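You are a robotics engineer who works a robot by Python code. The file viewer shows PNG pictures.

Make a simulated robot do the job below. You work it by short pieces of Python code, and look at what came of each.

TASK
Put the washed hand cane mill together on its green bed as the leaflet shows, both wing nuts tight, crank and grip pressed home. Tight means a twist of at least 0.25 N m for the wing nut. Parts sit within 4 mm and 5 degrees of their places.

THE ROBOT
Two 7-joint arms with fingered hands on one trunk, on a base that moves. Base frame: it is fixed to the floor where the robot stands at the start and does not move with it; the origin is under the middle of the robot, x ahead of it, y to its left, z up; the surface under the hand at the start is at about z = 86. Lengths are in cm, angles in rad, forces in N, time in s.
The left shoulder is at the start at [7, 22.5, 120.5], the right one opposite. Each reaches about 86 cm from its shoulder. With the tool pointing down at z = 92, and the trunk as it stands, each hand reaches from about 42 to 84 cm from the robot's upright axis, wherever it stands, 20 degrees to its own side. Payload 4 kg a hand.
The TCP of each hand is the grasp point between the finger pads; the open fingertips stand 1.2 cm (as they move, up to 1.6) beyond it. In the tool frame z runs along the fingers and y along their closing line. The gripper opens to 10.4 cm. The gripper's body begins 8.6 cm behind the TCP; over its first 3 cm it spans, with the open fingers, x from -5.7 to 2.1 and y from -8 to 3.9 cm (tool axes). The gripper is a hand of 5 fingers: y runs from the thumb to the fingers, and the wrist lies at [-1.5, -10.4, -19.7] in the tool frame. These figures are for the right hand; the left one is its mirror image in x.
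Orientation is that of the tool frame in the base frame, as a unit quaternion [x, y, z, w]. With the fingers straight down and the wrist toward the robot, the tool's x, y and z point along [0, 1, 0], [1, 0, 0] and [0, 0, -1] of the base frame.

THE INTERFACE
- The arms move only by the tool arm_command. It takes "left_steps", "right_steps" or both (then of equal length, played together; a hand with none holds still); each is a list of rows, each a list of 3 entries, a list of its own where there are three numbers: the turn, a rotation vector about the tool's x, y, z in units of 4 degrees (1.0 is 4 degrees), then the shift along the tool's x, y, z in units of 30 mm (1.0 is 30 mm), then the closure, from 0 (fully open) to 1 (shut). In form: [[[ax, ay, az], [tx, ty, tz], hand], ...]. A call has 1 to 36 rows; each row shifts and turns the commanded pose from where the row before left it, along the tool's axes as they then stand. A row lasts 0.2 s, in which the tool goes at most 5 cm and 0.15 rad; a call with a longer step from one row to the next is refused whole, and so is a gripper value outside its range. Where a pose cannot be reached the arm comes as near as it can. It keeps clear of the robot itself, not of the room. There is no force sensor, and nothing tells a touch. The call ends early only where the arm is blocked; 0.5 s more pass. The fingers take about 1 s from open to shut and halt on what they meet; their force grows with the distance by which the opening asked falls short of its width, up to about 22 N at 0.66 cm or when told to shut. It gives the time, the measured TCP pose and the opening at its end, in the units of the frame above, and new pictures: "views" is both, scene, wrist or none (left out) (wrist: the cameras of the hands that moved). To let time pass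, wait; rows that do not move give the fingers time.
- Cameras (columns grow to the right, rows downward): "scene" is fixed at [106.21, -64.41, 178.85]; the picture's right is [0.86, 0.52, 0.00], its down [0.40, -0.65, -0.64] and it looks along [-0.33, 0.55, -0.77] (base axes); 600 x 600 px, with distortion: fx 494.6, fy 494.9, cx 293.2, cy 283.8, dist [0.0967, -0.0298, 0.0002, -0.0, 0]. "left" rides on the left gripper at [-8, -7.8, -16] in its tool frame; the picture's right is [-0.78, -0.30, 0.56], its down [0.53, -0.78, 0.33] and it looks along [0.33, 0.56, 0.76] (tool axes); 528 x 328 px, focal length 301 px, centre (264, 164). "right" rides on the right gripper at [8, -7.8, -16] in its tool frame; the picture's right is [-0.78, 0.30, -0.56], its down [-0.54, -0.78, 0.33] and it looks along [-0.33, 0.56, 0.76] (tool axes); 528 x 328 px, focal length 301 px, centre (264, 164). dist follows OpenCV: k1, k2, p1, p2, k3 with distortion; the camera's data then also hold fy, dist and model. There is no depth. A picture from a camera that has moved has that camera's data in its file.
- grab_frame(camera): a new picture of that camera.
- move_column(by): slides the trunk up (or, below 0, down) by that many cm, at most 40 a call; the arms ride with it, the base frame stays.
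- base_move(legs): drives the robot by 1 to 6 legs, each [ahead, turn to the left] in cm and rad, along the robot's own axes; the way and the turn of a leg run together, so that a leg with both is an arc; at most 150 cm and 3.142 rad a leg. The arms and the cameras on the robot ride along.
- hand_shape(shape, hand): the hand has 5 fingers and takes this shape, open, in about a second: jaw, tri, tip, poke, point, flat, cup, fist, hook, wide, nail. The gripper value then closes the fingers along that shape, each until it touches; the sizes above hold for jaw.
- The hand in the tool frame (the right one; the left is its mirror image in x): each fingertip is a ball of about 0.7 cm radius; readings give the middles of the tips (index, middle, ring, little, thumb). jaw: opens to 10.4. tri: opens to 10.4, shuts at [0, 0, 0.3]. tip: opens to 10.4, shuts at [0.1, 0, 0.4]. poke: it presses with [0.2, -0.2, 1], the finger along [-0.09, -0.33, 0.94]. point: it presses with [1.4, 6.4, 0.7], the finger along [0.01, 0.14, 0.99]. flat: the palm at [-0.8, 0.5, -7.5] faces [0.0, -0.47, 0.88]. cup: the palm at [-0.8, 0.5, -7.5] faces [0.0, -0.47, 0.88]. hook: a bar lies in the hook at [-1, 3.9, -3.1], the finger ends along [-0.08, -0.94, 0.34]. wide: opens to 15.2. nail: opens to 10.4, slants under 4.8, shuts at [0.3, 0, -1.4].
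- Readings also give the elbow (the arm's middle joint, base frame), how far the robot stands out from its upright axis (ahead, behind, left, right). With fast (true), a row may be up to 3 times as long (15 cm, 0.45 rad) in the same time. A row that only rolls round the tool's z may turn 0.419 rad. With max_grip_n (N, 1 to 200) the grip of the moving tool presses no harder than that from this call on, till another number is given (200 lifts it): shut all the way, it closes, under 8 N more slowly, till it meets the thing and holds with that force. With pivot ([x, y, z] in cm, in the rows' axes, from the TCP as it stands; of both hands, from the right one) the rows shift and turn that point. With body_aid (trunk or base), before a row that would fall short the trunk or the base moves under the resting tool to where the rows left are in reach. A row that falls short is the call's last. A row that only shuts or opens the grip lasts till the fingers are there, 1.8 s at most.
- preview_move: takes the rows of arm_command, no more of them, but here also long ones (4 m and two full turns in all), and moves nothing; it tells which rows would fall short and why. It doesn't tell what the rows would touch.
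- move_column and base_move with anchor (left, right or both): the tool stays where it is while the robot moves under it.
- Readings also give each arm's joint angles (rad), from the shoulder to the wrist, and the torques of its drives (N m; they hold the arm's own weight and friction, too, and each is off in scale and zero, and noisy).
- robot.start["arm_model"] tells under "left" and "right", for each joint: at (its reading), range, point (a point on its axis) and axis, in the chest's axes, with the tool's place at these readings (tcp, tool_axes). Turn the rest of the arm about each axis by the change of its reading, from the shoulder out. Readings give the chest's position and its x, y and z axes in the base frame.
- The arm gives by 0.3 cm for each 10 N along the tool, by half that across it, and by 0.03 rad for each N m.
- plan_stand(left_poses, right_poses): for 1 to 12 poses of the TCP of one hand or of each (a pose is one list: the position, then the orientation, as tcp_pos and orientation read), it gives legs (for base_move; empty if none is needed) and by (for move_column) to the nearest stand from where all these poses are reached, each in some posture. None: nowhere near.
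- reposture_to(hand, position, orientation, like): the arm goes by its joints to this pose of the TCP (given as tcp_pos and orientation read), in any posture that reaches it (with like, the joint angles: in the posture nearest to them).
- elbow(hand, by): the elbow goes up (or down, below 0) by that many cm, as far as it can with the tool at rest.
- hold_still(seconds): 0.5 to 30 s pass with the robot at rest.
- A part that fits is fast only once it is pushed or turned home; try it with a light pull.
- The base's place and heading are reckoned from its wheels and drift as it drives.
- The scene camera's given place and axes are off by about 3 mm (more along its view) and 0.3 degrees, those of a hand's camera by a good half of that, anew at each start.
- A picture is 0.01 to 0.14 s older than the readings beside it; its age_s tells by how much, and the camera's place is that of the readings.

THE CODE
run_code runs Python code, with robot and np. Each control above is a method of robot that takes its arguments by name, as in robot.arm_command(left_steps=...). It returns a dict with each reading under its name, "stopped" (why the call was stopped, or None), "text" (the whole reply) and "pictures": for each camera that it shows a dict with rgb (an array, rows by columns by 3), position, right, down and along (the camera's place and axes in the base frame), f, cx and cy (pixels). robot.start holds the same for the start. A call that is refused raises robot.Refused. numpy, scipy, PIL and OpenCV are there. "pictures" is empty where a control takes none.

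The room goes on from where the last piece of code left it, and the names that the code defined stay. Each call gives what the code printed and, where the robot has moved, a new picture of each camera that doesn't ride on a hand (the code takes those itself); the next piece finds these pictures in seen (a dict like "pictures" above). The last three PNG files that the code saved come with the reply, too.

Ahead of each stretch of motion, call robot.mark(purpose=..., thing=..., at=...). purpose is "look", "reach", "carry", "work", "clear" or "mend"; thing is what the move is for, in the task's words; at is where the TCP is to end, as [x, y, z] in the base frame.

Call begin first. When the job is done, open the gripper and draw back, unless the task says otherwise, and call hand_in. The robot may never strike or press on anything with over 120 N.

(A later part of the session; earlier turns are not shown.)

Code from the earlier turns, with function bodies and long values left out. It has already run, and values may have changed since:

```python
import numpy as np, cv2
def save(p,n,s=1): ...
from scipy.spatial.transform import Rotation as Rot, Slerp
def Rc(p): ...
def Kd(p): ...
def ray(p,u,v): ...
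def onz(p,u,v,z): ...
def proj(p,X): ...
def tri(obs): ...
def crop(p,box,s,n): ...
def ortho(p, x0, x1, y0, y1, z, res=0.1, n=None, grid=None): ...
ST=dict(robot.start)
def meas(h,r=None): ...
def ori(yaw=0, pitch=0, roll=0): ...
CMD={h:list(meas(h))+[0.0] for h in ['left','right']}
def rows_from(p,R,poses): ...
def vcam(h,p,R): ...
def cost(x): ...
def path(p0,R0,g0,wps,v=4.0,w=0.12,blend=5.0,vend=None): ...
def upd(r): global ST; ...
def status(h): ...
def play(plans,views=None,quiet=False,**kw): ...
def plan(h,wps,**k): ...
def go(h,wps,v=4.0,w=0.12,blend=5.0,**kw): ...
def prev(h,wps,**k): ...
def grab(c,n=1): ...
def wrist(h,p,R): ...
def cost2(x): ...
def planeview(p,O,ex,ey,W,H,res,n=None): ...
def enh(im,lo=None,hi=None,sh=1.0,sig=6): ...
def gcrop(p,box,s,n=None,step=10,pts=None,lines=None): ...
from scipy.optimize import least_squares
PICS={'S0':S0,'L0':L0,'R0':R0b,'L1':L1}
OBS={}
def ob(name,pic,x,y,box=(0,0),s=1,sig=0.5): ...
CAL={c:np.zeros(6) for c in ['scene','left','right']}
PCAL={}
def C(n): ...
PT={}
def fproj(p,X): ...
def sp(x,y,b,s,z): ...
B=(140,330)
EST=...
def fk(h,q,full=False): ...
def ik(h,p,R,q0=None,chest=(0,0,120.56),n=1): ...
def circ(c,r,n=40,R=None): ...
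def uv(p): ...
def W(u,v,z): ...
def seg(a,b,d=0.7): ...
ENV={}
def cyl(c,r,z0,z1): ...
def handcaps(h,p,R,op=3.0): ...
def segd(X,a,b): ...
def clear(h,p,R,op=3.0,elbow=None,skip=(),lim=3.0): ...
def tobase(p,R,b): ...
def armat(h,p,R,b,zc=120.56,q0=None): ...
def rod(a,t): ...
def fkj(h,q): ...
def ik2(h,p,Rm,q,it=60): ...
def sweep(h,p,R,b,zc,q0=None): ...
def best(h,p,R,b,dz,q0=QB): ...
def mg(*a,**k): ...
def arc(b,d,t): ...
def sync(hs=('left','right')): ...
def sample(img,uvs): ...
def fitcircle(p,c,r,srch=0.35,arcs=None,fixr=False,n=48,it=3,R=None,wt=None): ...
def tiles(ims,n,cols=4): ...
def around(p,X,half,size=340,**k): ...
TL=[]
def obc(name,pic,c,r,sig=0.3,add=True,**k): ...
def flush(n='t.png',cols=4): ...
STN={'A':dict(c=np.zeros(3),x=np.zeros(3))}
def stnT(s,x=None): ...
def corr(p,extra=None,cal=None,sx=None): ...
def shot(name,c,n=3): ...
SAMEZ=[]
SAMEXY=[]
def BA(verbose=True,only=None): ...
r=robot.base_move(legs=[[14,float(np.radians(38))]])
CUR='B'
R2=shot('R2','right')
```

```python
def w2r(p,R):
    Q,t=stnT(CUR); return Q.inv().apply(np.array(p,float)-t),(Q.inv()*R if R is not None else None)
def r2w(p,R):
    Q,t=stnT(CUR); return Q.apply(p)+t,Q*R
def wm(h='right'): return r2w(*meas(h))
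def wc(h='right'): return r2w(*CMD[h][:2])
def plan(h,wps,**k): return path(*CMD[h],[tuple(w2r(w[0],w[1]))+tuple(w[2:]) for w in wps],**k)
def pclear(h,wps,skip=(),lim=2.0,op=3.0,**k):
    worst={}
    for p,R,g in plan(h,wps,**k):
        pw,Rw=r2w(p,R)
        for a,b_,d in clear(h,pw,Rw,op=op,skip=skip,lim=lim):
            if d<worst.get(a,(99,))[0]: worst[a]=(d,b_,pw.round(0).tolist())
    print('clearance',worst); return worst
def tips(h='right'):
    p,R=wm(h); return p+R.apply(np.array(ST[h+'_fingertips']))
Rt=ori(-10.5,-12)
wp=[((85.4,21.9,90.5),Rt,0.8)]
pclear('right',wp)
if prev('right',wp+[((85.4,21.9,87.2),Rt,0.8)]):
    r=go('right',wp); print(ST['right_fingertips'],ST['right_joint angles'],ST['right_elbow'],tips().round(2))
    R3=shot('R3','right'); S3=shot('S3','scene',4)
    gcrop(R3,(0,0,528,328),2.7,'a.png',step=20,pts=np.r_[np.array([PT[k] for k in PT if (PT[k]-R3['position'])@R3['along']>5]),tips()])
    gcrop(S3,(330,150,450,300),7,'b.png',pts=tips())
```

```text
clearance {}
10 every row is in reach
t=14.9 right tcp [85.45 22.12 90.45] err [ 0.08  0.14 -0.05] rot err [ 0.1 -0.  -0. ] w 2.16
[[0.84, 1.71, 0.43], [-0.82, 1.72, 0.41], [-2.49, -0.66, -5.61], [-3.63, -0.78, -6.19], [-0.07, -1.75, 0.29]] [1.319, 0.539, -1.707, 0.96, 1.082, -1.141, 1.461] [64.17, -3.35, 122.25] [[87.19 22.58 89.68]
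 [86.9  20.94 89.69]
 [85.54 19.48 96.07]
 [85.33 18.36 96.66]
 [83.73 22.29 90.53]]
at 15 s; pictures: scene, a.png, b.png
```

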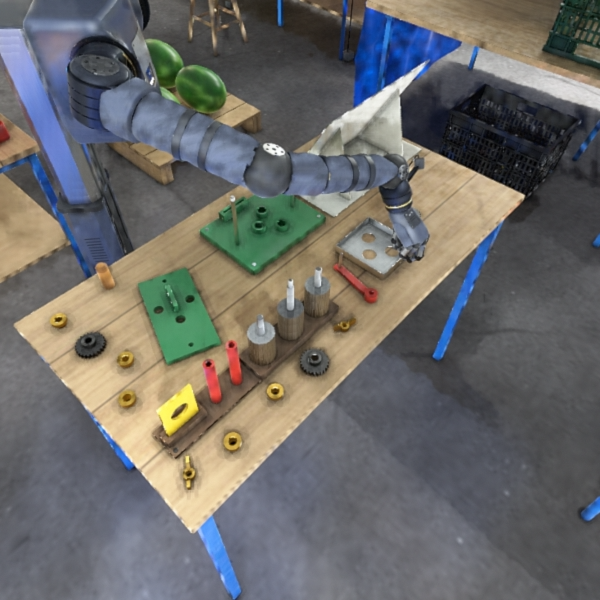

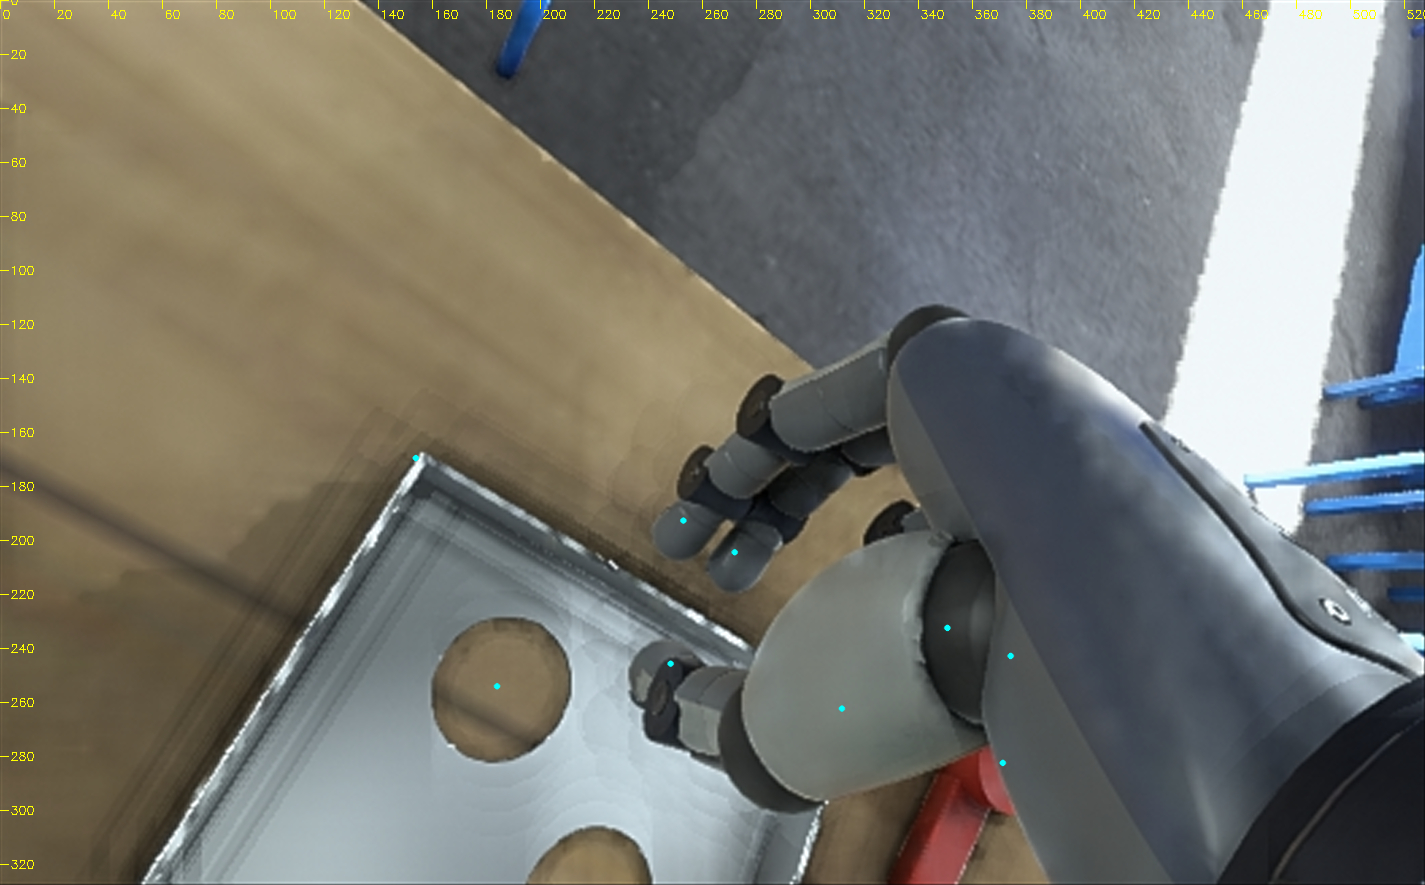

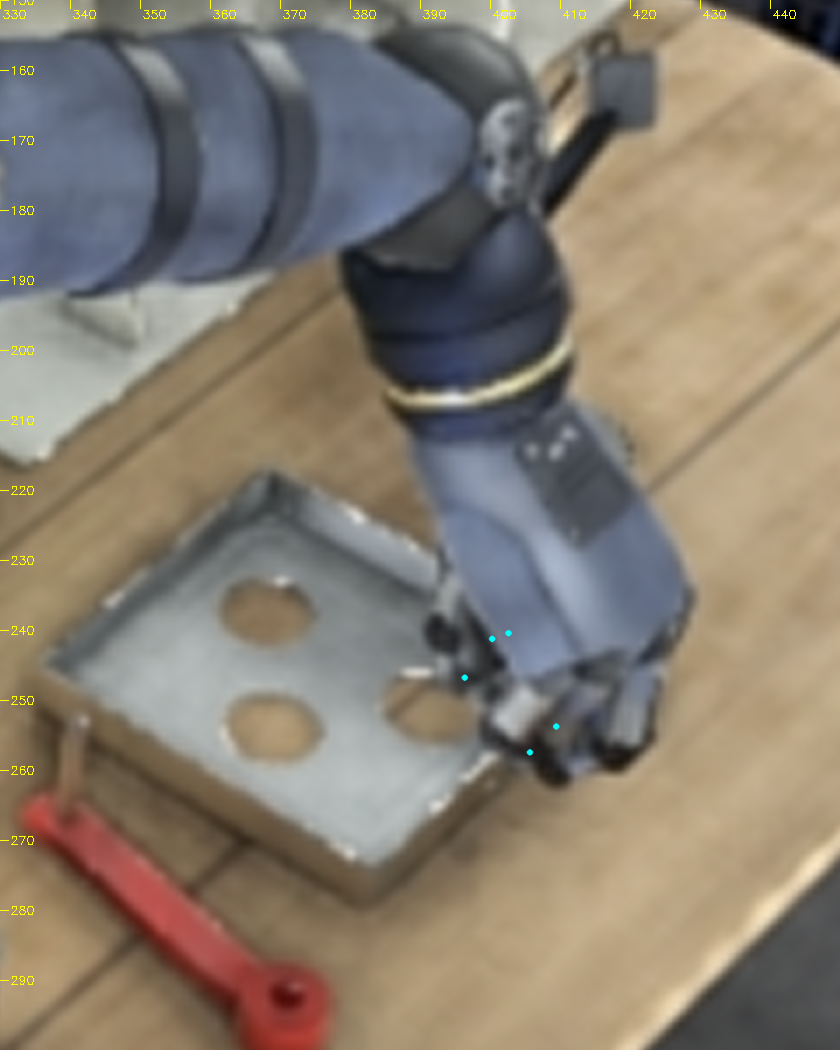

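```python
obc('trH_far','R3',PT['trH_far'],1.8,srch=0.25); TL.clear()
ob('trC_fl','R3',424,452,(0,0),2.7,1.5); ob('trC_fl','R2',228,509,(0,0),2.7,1.2); ob('trC_fr','R2',501,651,(0,0),2.7,1.2)
BA(only=['tr'])
r=go('right',[((85.35,21.8,87.4),Rt,0.82)],v=2.0)
p0=CMD['right']
r=play({'right':[(p0[0]-[0,0,0.15],p0[1],1.0),(p0[0]-[0,0,0.15],p0[1],1.0),(p0[0]-[0,0,0.15],p0[1],1.0)]}); print(ST['right_fingertips'])
R4=shot('R4','right')
gcrop(R4,(0,100,400,328),3.3,'a.png',step=20,pts=np.r_[np.array([PT[k] for k in PT if (PT[k]-R4['position'])@R4['along']>5]),tips()])
robot.mark(purpose='carry',thing='juice tray',at=[57.3,13.3,89])
r=go('right',[((85.35,21.8,90.0),Rt,1.0)],v=1.0); print(ST['right_fingertips'])
R5=shot('R5','right'); S5=shot('S5','scene',4)
gcrop(R5,(0,100,400,328),3.3,'b.png',step=20,pts=tips())
gcrop(S5,(320,190,450,300),8,'c.png');
```

```text
trH_far R3 [82.19 24.55 85.95] r 1.83 rms 0.008
cost 13.2 n 75 {'scene': [-0.09, 0.1, 0.86, 0.08, -0.12, 0.11], 'left': [0.04, 0.12, -0.13, 0.14, -0.09, 0.04], 'right': [-0.06, -0.13, -0.28, 0.04, -0.12, -0.26]} {'B': [-0.1, 0.01, -0.11]}
  trH_far [82.07 24.59 86.17] 4
  trH_near [74.81 25.98 86.18] 3
  trH_drv [77.58 20.71 86.18] 3
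  trC_fl [86.71 28.75 87.93] 4
  trC_fr [84.08 14.69 87.66] 3
  trC_nr [69.38 17.26 87.96] 2
  trC_nl [72.13 31.36 87.93] 2
t=16.0 right tcp [85.71 22.21 87.54] err [0.29 0.28 0.14] rot err [ 0.2 -0.1  0. ] w 1.79
t=17.1 right tcp [85.59 22.12 87.25] err [0.17 0.19 0.  ] rot err [ 0.1 -0.   0. ] w 0.04
[[0.92, 0.63, 0.26], [-0.86, 0.65, 0.37], [-2.49, -0.76, -5.71], [-3.65, -0.71, -6.29], [0.01, -0.67, 0.31]]
t=19.1 right tcp [85.51 22.1  89.98] err [ 0.09  0.17 -0.02] rot err [ 0.1 -0.2  0. ] w 0.01
[[0.73, 0.6, 0.3], [-0.58, 0.59, 0.32], [-2.49, -0.52, -6.49], [-3.64, -0.44, -7.05], [0.11, -0.64, 0.24]]
at 19 s; pictures: scene, a.png, b.png, c.png
```

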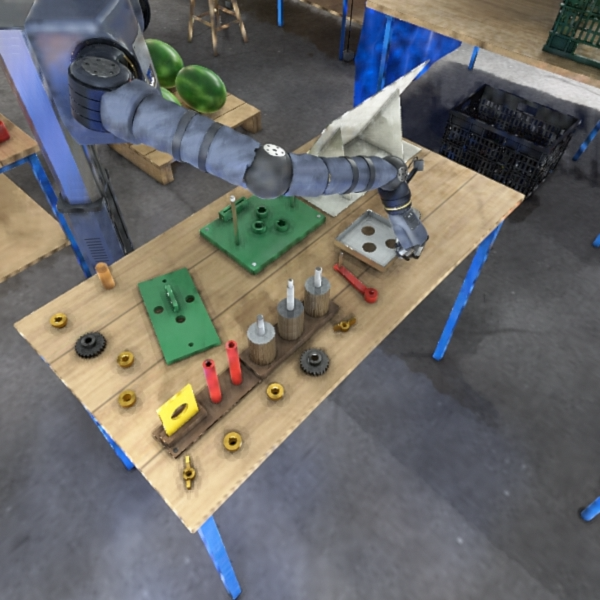

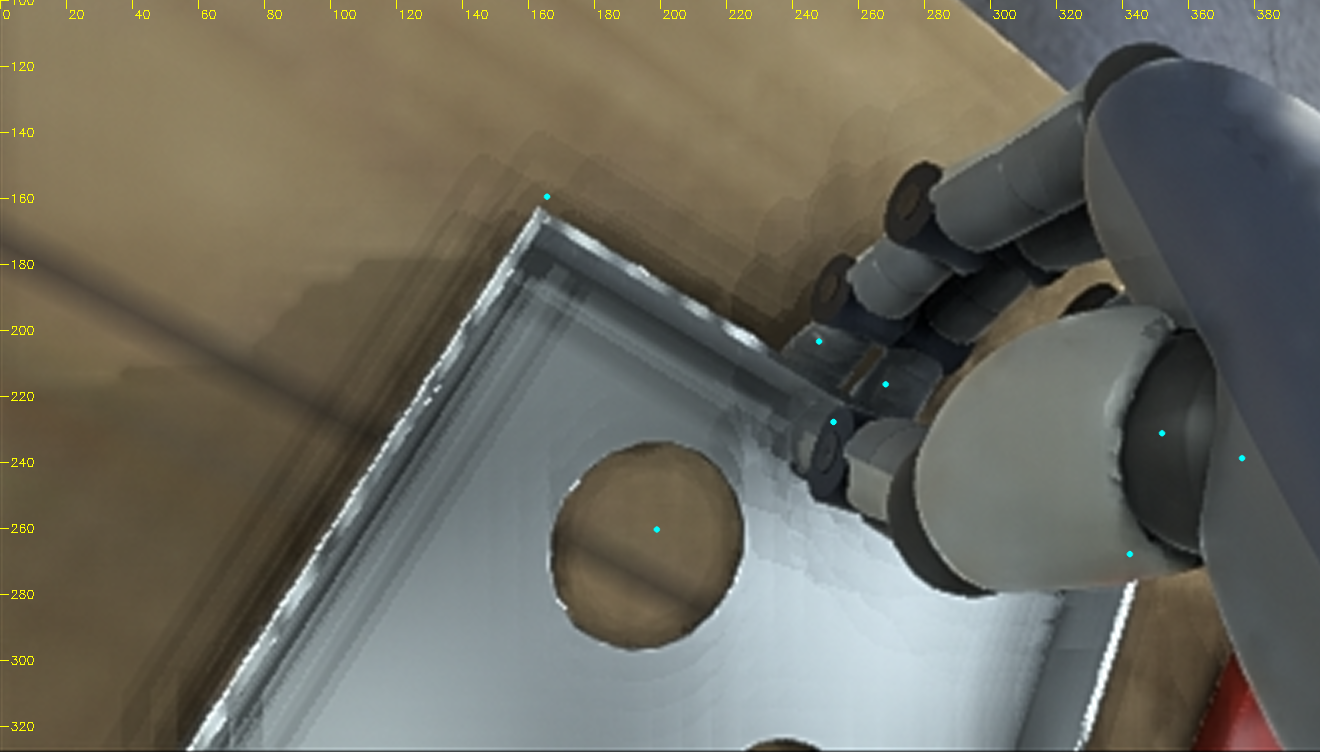

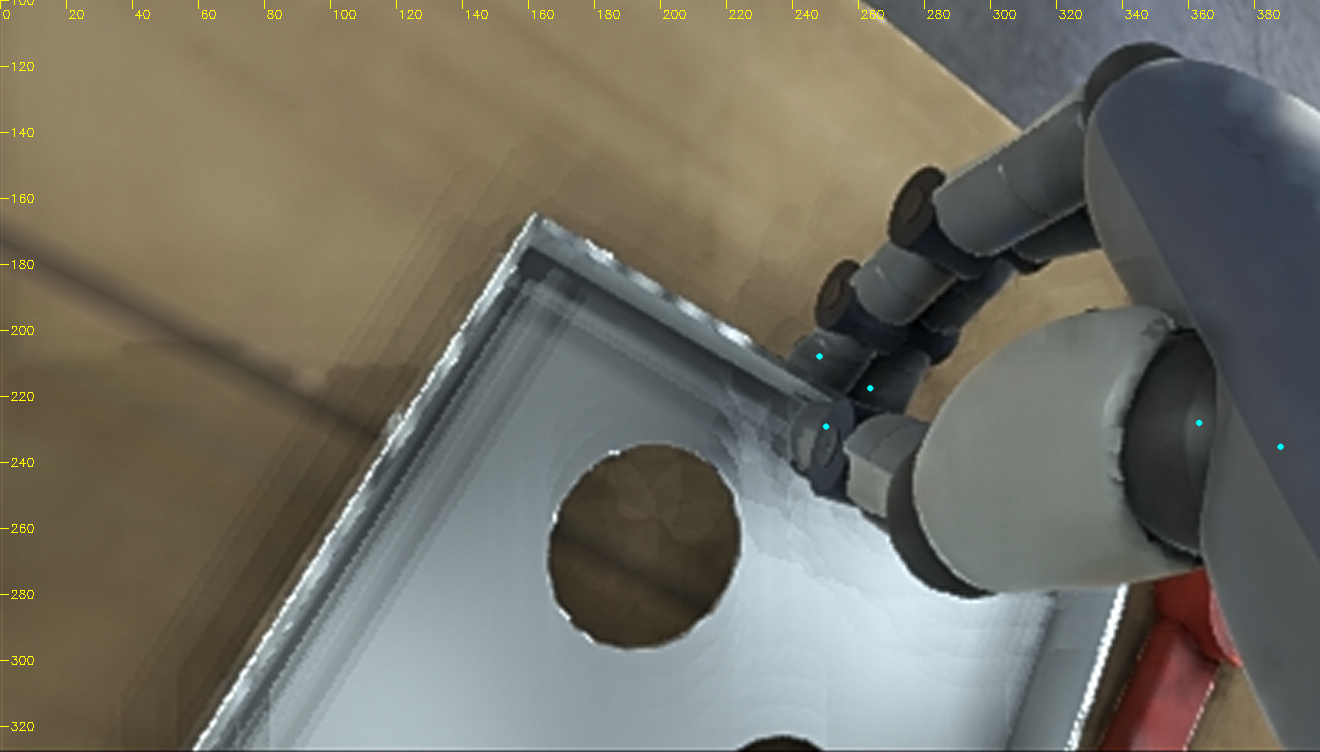

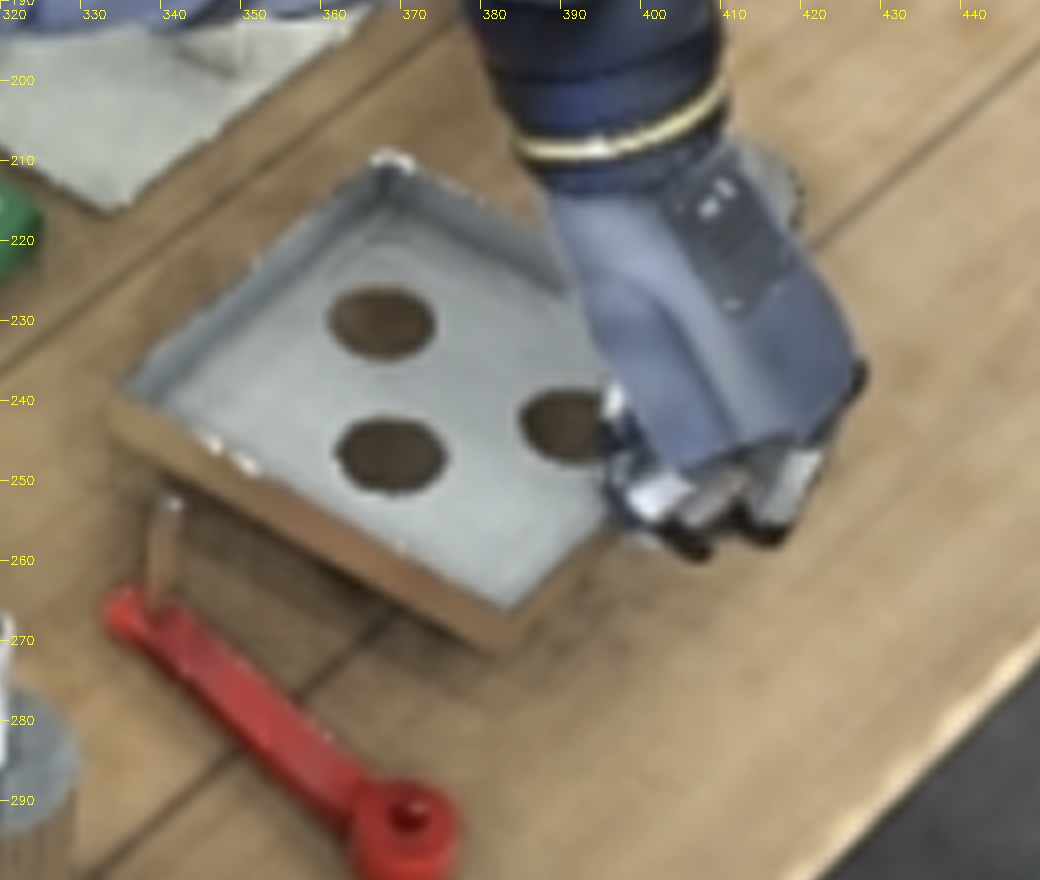

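```python
def fitpose(model,obs,p0=None,R0_=None,prior=(2.0,10.0)):
    """model: name->xyz ; obs: (name,pic,u,v,sig). returns function X->moved X"""
    c=np.mean(list(model.values()),0); p0=np.zeros(3) if p0 is None else p0; R0_=R0_ or Rot.identity()
    def T(x,X): return (Rot.from_rotvec(np.radians(x[3:]))*R0_).apply(X-c)+c+p0+x[:3]
    cams={o[1]:C(o[1]) for o in obs}
    f=lambda x:np.concatenate([(fproj(cams[k],T(x,model[n]))[0]-[u,v])/s for n,k,u,v,s in obs]+[x[:3]/prior[0],x[3:]/prior[1]])
    r=least_squares(f,np.zeros(6)); print('rot',np.degrees((Rot.from_rotvec(np.radians(r.x[3:]))*R0_).as_rotvec()).round(2),'res',r.fun[:-6].round(1))
    return lambda X:T(r.x,np.array(X))
def cobs(name,pic,c,r,sig=0.3,**k):
    c2,_=obc(name,pic,c,r,add=False,**k); return (name,pic,*fproj(C(pic),c2)[0],sig)
TRAY={k:PT[k].copy() for k in PT if k.startswith('tr')}
dz=np.array([0,0,2.7])
o=[cobs('trH_far','R5',onz(R5,644/3.3,100+546/3.3,88.8),1.8,srch=0.25),cobs('trH_near','S5',onz(S5,320+382/8,190+323/8,88.6),1.8,srch=0.25),cobs('trH_drv','S5',onz(S5,320+391/8,190+456/8,88.6),1.8,srch=0.25),
   cobs('trH_far','S5',onz(S5,320+577/8,190+426/8,88.8),1.8,srch=0.2,fixr=True,arcs=[(110,300)],sig=0.6),('trC_fl','R5',535/3.3,100+213/3.3,1.5)]
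flush()
T=fitpose(TRAY,o,dz)
for k in ['trH_far','trH_near','trH_drv','trC_fl']: print(k,T(TRAY[k]).round(2))
pw,Rw=wm()
TRAYT={k:Rw.inv().apply(T(TRAY[k])-pw) for k in TRAY}; print(TRAYT)
print([PT[k].round(2) for k in ['bossF','bossN','bossD','scrFL','rodL']])
```

```text
trH_far R5 [81.9  24.53 88.8 ] r 1.79 rms 0.010
trH_near S5 [74.39 25.9  88.6 ] r 1.75 rms 0.008
trH_drv S5 [77.25 20.64 88.6 ] r 1.73 rms 0.011
trH_far S5 [81.77 24.61 88.8 ] r 1.80 rms 0.010
rot [0.39 0.28 0.86] res [ 0.   0.9  2.1  0.2  2.1  0.5  0.3  1.1 -0.2  0.8]
trH_far [81.88 24.5  88.72]
trH_near [74.6  25.78 88.78]
trH_drv [77.44 20.55 88.73]
trC_fl [86.47 28.71 90.49]
{'trH_far': array([ 1.83371656, -3.61700885,  2.04667325]), 'trH_near': array([  1.76844261, -10.86652968,   3.50653361]), 'trH_drv': array([-2.85743645, -7.18752991,  2.77528375]), 'trC_fl': array([ 6.81267012, -0.31263429, -0.4356251 ]), 'trC_fr': array([-7.47999807, -0.06629942, -0.16516625]), 'trC_nr': array([ -7.86126604, -14.75215701,   2.51230077]), 'trC_nl': array([  6.50349263, -14.82561925,   2.50994335])}
[array([54.18, 16.02, 89.42]), array([46.96, 17.59, 89.42]), array([49.58, 12.22, 89.42]), array([60.45, 24.67, 88.13]), array([ 52.21,  24.39, 103.28])]
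at 19 s; pictures: t.png
```

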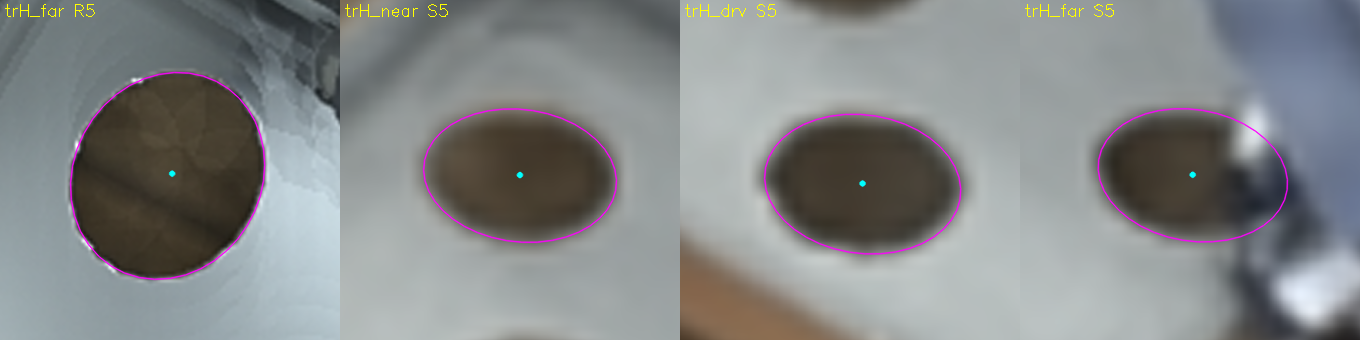

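```python
def align2d(A_,B_):
    A_=np.array(A_)[:,:2];B_=np.array(B_)[:,:2];a=A_-A_.mean(0);b=B_-B_.mean(0)
    th=np.arctan2((a[:,0]*b[:,1]-a[:,1]*b[:,0]).sum(),(a*b).sum()); return th,A_.mean(0),B_.mean(0)
def target2d(p,R,A_,B_):
    th,ca,cb=align2d(A_,B_); Q=Rot.from_euler('z',th); q=Q.apply(np.array(p)-[*ca,0])+[*cb,0]; print('turn %.2f deg shift'%np.degrees(th),(cb-ca).round(2)); return q,Q*R
HK=['trH_far','trH_near','trH_drv'];BK=['bossF','bossN','bossD']
pw,Rw=wm(); H=[pw+Rw.apply(TRAYT[k]) for k in HK]
pc,Rcmd=wc()
q,Rq=target2d(pw,Rcmd,H,[PT[k] for k in BK]); q[2]=pw[2]+(PT['bossF'][2]+1.2-np.mean([h[2] for h in H])); print(q,uv(q))
a=uv(q)
wp=[(pc+[-0.5,-0.5,5.5],None,1.0),(W(67,a[1]+1.5,95.5),Rq,1.0),(W(59.5,a[1],94.5),Rq,1.0,2.5),(q,Rq,1.0,2.0)]
pclear('right',wp,op=0.5,v=3.0)
m=99
for p,R,g in plan('right',wp,v=3.0):
    p,R=r2w(p,R); cs=[p+R.apply(TRAYT[k]) for k in ['trC_fl','trC_fr','trC_nr','trC_nl']]
    d={k:min(segd(X,cs[i]-[0,0,dzz],cs[(i+1)%4]-[0,0,dzz]) for i in range(4) for dzz in (0,2)) for k,X in ENV.items()}; k=min(d,key=d.get); print(uv(p).round(1),k,round(d[k],1),end='; ')
ok=prev('right',wp+[(q-[0,0,3],Rq,1.0)],v=3.0)
```

```text
turn -2.30 deg shift [-27.74  -8.33]
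[57.63402413 13.34017109 91.85497685] [53.5133023  25.21839368 91.85497685]
clearance {}
[78.7 39.2 91.1] crankpin 3.3; [78.6 39.  93.4] crankpin 3.1; [77.7 38.  95.2] crankpin 3.0; [75.9 36.1 95.5] crankpin 2.3; [74.  34.  95.5] crankpin 2.3; [72.  32.  95.5] crankpin 3.0; [70.  29.9 95.5] crankpin 2.2; [68.  28.  95.5] crankpin 2.5; [65.9 26.7 95.3] crankpin 3.9; [63.7 26.1 95.1] rodL 3.6; [61.4 25.6 94.7] rodL 2.8; [59.3 25.3 94.2] rodR 2.7; [57.5 25.2 93.6] rodR 2.6; [55.7 25.2 92.8] rodR 2.7; [54.2 25.2 92.2] rodR 2.7; [53.5 25.2 91.9] rodR 2.7; 17 every row is in reach
at 19 s; pictures: scene
```

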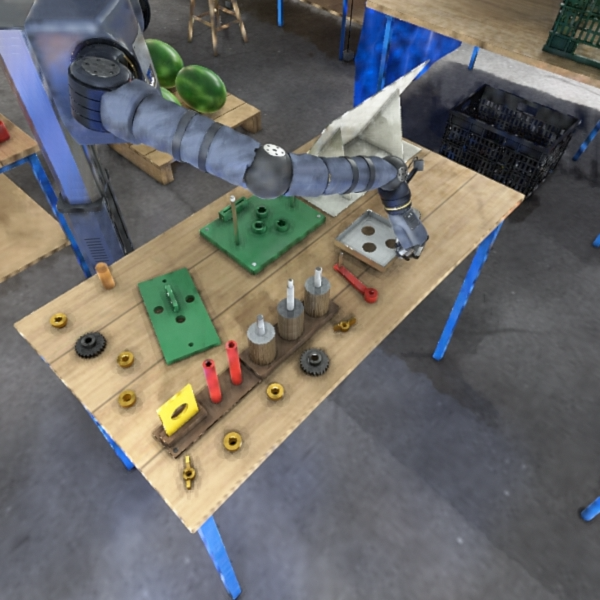

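```python
r=go('right',wp,v=3.0); print(ST['right_joint angles'],ST['right_elbow'],ST['right_fingertips'])
R6=shot('R6','right'); S6=shot('S6','scene',6)
print(clear('right',*wm(),op=0.5,elbow=ST['right_elbow'],lim=5))
gcrop(R6,(0,60,400,328),3.3,'a.png',step=20,lines=[circ(PT[k],1.7) for k in BK],pts=np.array([PT['scrFL']]))
gcrop(S6,(195,150,335,280),9,'b.png',lines=[circ(PT[k],1.7) for k in BK]);
```

```text
t=22.8 right tcp [57.81 13.46 91.96] err [0.09 0.05 0.11] rot err [-0.2  0.   0.3] w 0.01
[1.3, 0.834, -1.847, 2.178, 0.82, -1.604, 2.347] [64.63, -13.2, 122.41] [[0.87, 0.54, 0.29], [-0.58, 0.59, 0.32], [-2.51, -0.41, -6.6], [-3.64, -0.44, -7.05], [-0.02, -0.56, 0.35]]
[('leaf', 'cam', 4.6)]
at 23 s; pictures: scene, a.png, b.png
```

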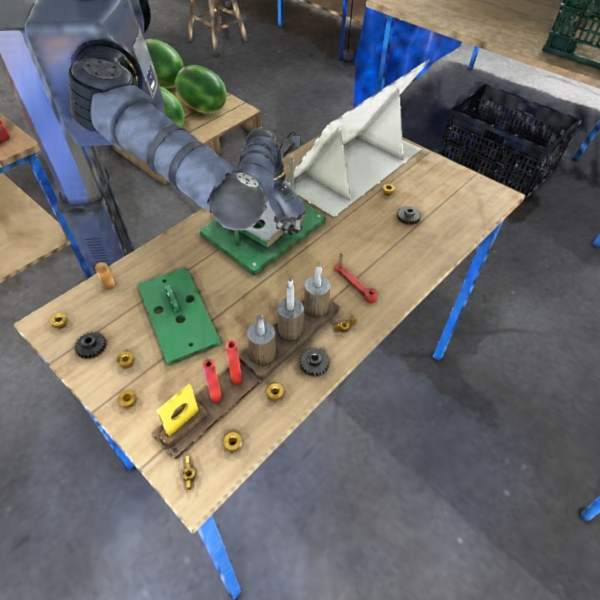

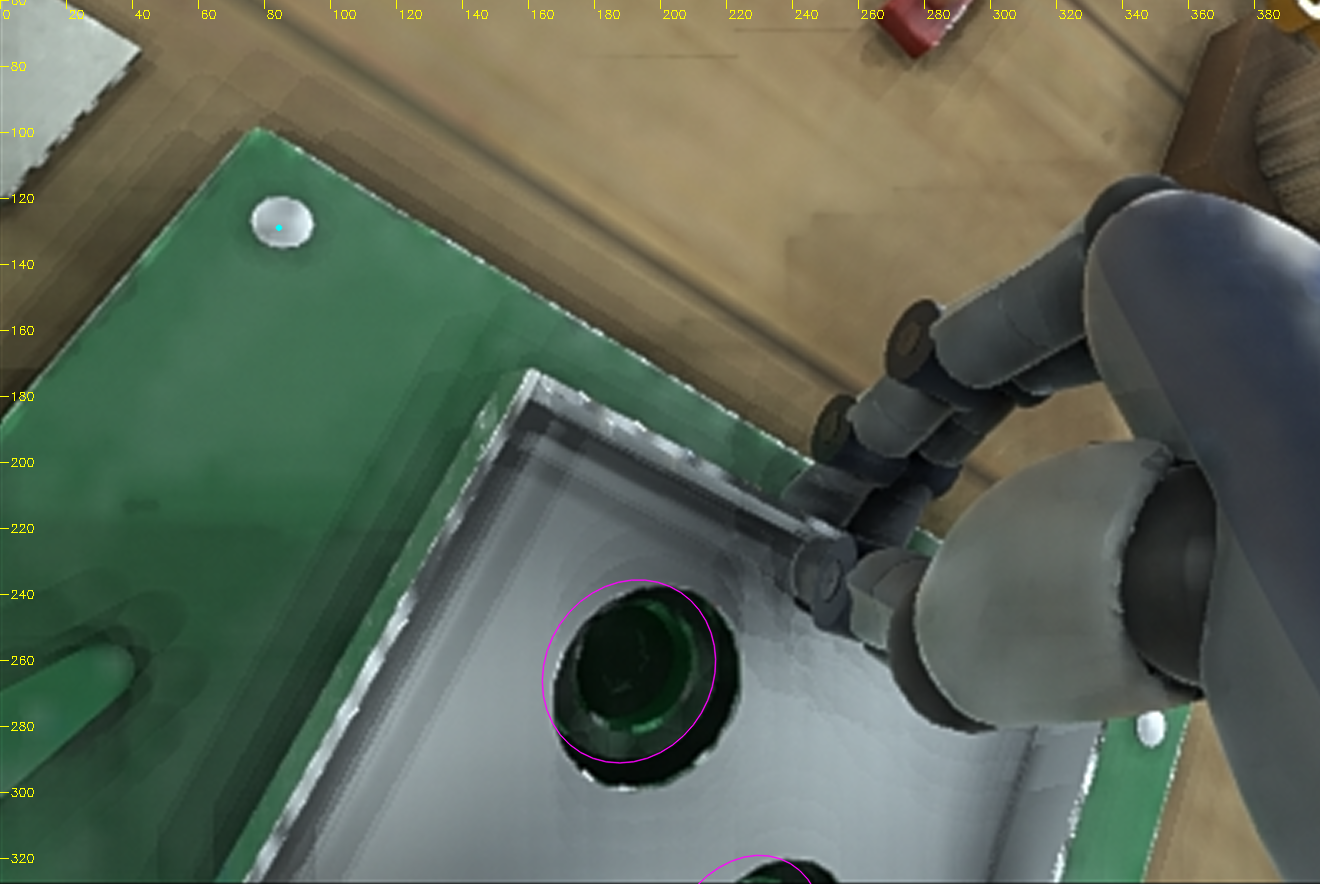

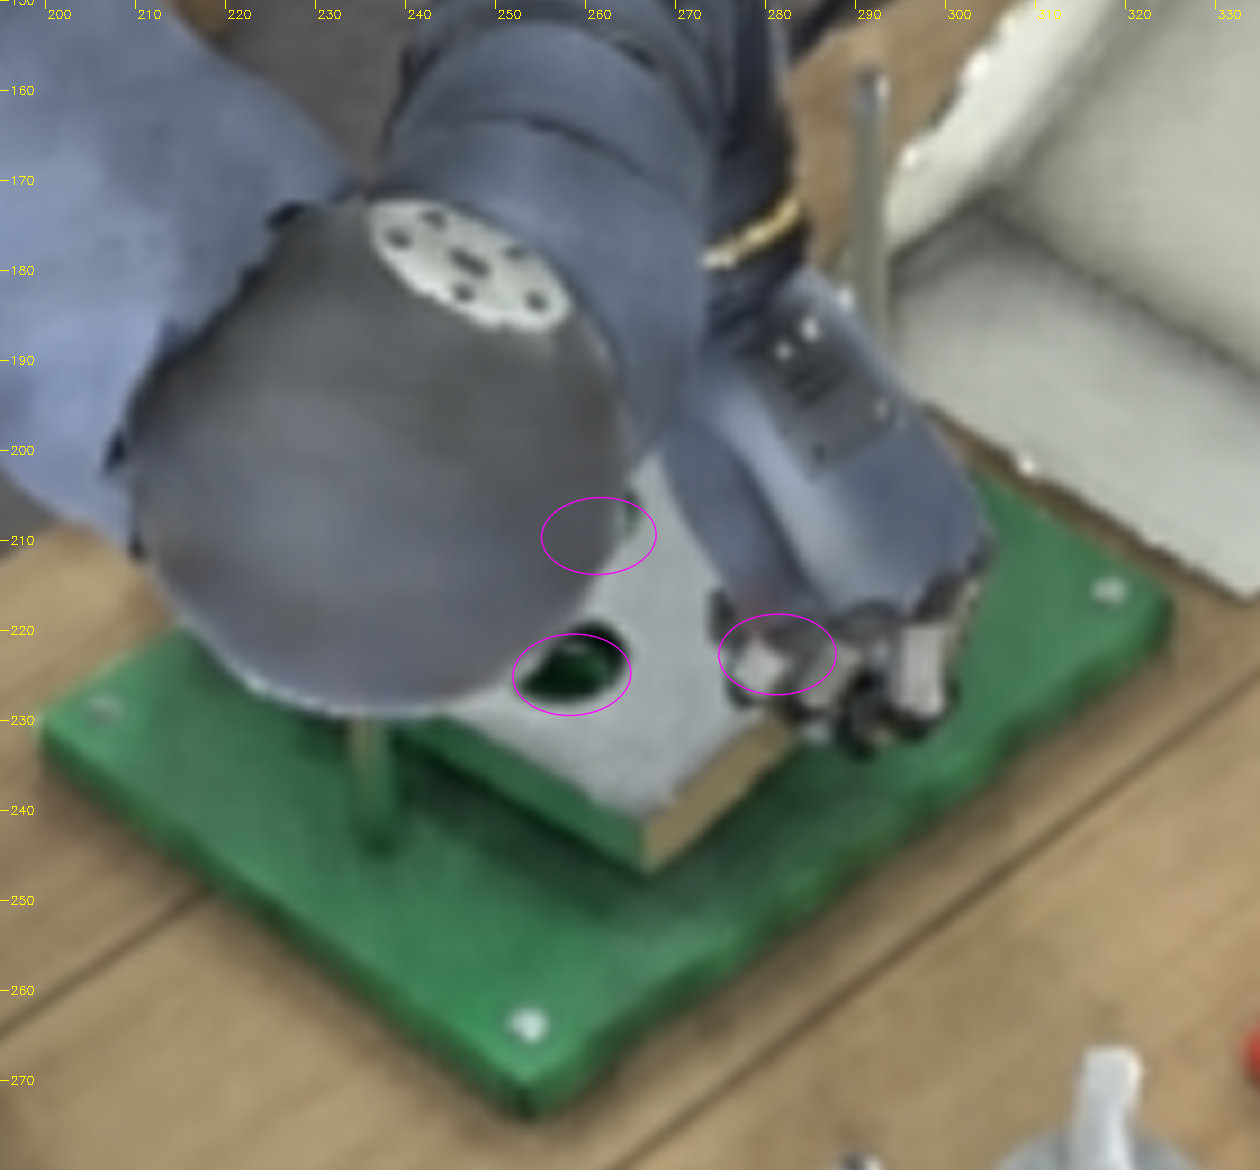

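```python
def gam(p,g=0.55):
    q=dict(p); q['rgb']=(255*(p['rgb']/255.)**g).astype(np.uint8); return q
gcrop(gam(R6),(60,160,260,328),7,'a.png')
gcrop(gam(R6),(210,250,380,328),8,'b.png');
```

```text
at 23 s; pictures: a.png, b.png
```

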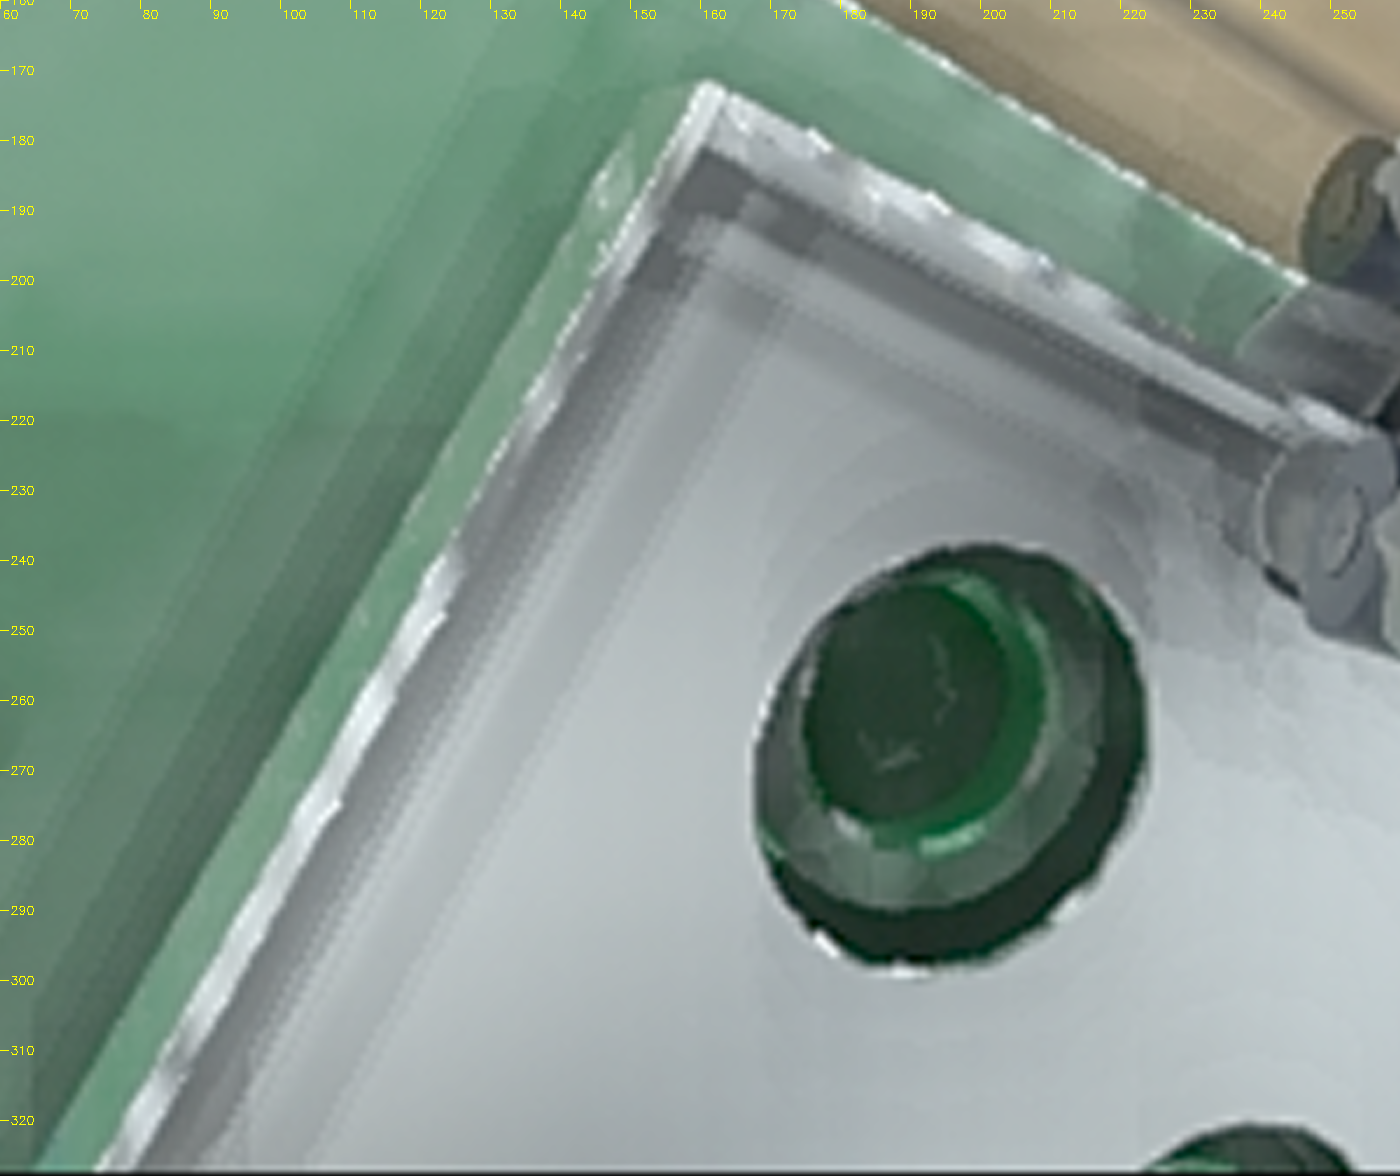

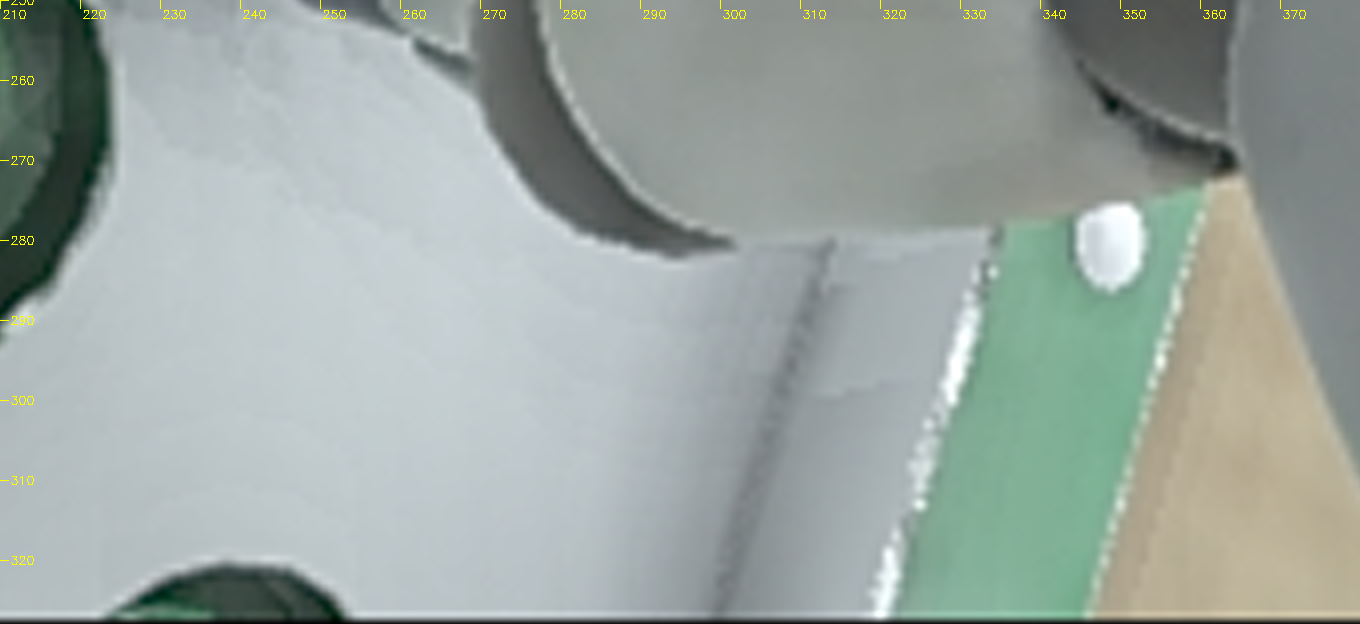

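```python
def d2poly(pts,poly):
    a=poly[:-1][None];d=(poly[1:]-poly[:-1])[None];q=pts[:,None]-a
    t=np.clip((q*d).sum(-1)/np.maximum((d*d).sum(-1),1e-9),0,1); r=q-t[...,None]*d; n=np.linalg.norm(r,axis=-1); j=n.argmin(1); i=np.arange(len(pts))
    return n[i,j]*np.sign(d[0,j,0]*r[i,j,1]-d[0,j,1]*r[i,j,0])
def fitcurves(obs,p0,R0_,prior=(1.0,8.0),show=True):
    """obs: (model polyline or point, pic, image pts, sig); pose X=R*m+p"""
    cams={o[1]:C(o[1]) for o in obs}
    def pose(x): return p0+x[:3],Rot.from_rotvec(np.radians(x[3:]))*R0_
    pr=np.r_[np.broadcast_to(prior[0],3),np.broadcast_to(prior[1],3)]
    def f(x,parts=False):
        p,R=pose(x);out=[]
        for m,k,pts,s in obs:
            m=np.array(m,float);pts=np.atleast_2d(np.array(pts,float))
            out.append(((fproj(cams[k],R.apply(m)+p)[0]-pts[0]) if m.ndim==1 else d2poly(pts,fproj(cams[k],R.apply(m)+p)))/s)
        return out if parts else np.concatenate(out+[x/pr])
    r=least_squares(f,np.zeros(6),loss='soft_l1',f_scale=2); p,R=pose(r.x)
    sd=np.sqrt(np.diag(np.linalg.inv(r.jac.T@r.jac)))
    if show: print('pose',p.round(2),'euler zyx',R.as_euler('ZYX',degrees=True).round(2),'sd',sd.round(2),'rms',[round(float(np.sqrt((o**2).mean())),1) for o in f(r.x,True)])
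    return p,R
def px(b,s,*xy): return np.array(xy,float).reshape(-1,2)/s+b
def edges(pic,c,r,**k):
    p=C(pic); c2,r2,rms,E=fitcircle(p,c,r,**k); keep=np.abs(np.linalg.norm((E-c2)[:,:2],axis=1)-r2)<0.06
    TL.append(around(p,c2,r2*1.7,lines=[circ(c2,r2)],pts=E[keep])); print(pic,c2.round(2),'r %.2f'%r2); return fproj(p,E[keep])
obc('scrFL','R6',PT['scrFL'],0.62,srch=0.2); obc('scrFL','L0',PT['scrFL'],0.62,srch=0.2); obc('scrFR','R0',PT['scrFR'],0.62,srch=0.2)
ob('scrFR','R6',1110,245,(210,250),8,0.8)
PICS['R6g']=gam(PICS['R6'])
c,_=obc('bossF','R6',onz(R6,60+927/7,160+710/7,PT['bossF'][2]),1.7,srch=0.15,arcs=[(170,340)],fixr=True,sig=0.5)
BA(only=['boss','scr','trH'])
tF=np.array([3.71,0,0]);tN=-tF;tD=np.array([0,-4.69,0]);hT=1.8
cs=[np.array(x) for x in [(7.45,5.03,hT),(7.45,-9.4,hT),(-7.45,-9.4,hT),(-7.45,5.03,hT)]]
R6=C('R6')
eF=edges('R6',onz(R6,196,268.3,90.5),1.8,srch=0.2)
b=(60,160)
o=[(circ(tF,1.81),'R6',eF,1.0),(circ(tD,1.81),'R6',px((210,250),8,120,610,180,577,245,565,300,577,345,612),0.7),
 (np.array([cs[0],cs[3]]),'R6',px(b,7,668,140,505,440,300,800,98,1165),0.8),(np.array([cs[0],cs[1]]),'R6',px(b,7,740,90,900,178,1100,288,1290,395),0.8),
 (np.array([cs[1],cs[2]]),'R6',px((210,250),8,1003,235,960,400,895,612),0.8),
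 (cs[1]-[0,0,2.0],'S6',px((195,150),9,645,875),0.8),(circ(tD,1.81),'S6',px((195,150),9,630,660,600,625,570,702,610,692,530,695),0.5)]
pT,RT=fitcurves(o,np.array([50.5,16.8,90.5]),Rot.from_euler('z',-12,degrees=True))
H=pT+RT.apply([tF,tN,tD]); print(H.round(2)); print(np.array([PT[k] for k in BK]).round(2))
flush()
```

```text
scrFL R6 [60.58 24.65 88.13] r 0.50 rms 0.004
scrFL L0 [60.46 24.68 88.13] r 0.52 rms 0.006
scrFR R0 [55.39  1.19 88.13] r 0.51 rms 0.008
bossF R6 [54.27 15.96 89.42] r 1.70 rms 0.010
cost 13.7 n 81 {'scene': [-0.09, 0.1, 0.99, 0.04, -0.1, 0.11], 'left': [0.07, 0.09, -0.13, 0.17, -0.09, 0.06], 'right': [-0.07, -0.11, -0.32, 0.01, -0.14, -0.23]} {'B': [-0.17, -0.04, -0.11]}
  trH_far [81.99 24.56 86.28] 4
  trH_near [74.74 25.93 86.3 ] 3
  trH_drv [77.51 20.67 86.3 ] 3
  bossF [54.17 15.97 89.57] 3
  bossD [49.58 12.18 89.56] 2
  bossN [46.97 17.54 89.57] 2
  scrFL [60.44 24.61 88.25] 3
  scrFR [55.36  1.17 88.25] 3
R6 [53.93 15.89 90.5 ] r 1.77
pose [50.29 16.53 90.59] euler zyx [-9.5  -0.95  4.27] sd [0.01 0.03 0.07 0.46 0.93 0.23] rms [0.5, 0.3, 0.7, 0.6, 0.8, 0.8, 0.9]
[[53.95 15.91 90.65]
 [46.63 17.14 90.53]
 [49.52 11.91 90.24]]
[[54.17 15.97 89.57]
 [46.97 17.54 89.57]
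 [49.58 12.18 89.56]]
at 23 s; pictures: t.png
```

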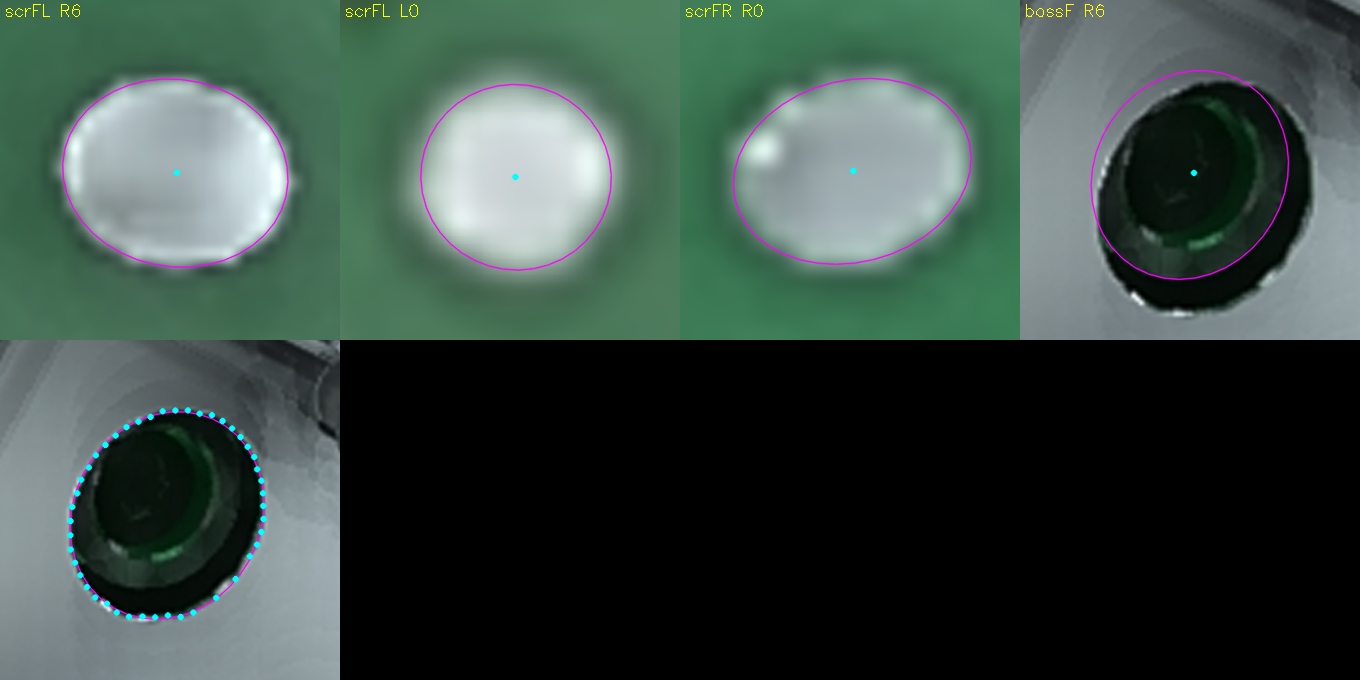

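```python
def retarget(pO,RO,pG,RG,h='right'):
    """object now at (pO,RO), to be at (pG,RG): new commanded tool pose (world)"""
    pc,Rc_=wc(h); Q=RG*RO.inv(); return pG+Q.apply(pc-pO),Q*Rc_
Bs=np.array([PT[k] for k in BK]); th,ca,cb=align2d([tF,tN,tD],Bs); RG=Rot.from_euler('z',th); pG=np.r_[cb,0]-RG.apply([*ca,0]); pG[2]=Bs[0,2]+0.55; print(np.degrees(th),pG)
ENV['rodL']=seg([*PT['rodL'][:2],87.9],PT['rodL']+[0,0,0.1])
q,Rq=retarget(pT,RT,pG,RG); print(q,wc()[0])
print(clear('right',q-[0,0,2.0],Rq,op=0.5,elbow=ST['right_elbow'],lim=5))
r=go('right',[(q,Rq,1.0)],v=1.0,w=0.04); print(ST['right_fingertips'])
R7=shot('R7','right'); S7=shot('S7','scene',6)
H=pG+RG.apply([tF,tN,tD]); Cs=pG+RG.apply(cs+cs[:1])
gcrop(gam(R7),(60,160,360,328),4.7,'a.png',lines=[circ(h,1.81) for h in H]+[Cs])
gcrop(S7,(195,150,335,280),9,'b.png',lines=[circ(h,1.81) for h in H]+[Cs]);
```

```text
-12.22400551580399 [50.57424962 16.7589335  90.11527456]
[57.7327965  13.263973   91.39458838] [57.56914433 13.28983881 91.85497685]
[('leaf', 'cam', 3.3), ('rodL', 'cam', 3.1)]
t=23.7 right tcp [57.86 13.47 91.44] err [-0.02  0.08  0.05] rot err [-0.  -0.  -0.1] w 0.01
[[0.87, 0.54, 0.29], [-0.58, 0.59, 0.32], [-2.51, -0.41, -6.6], [-3.64, -0.44, -7.05], [-0.04, -0.6, 0.2]]
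at 24 s; pictures: scene, a.png, b.png
```

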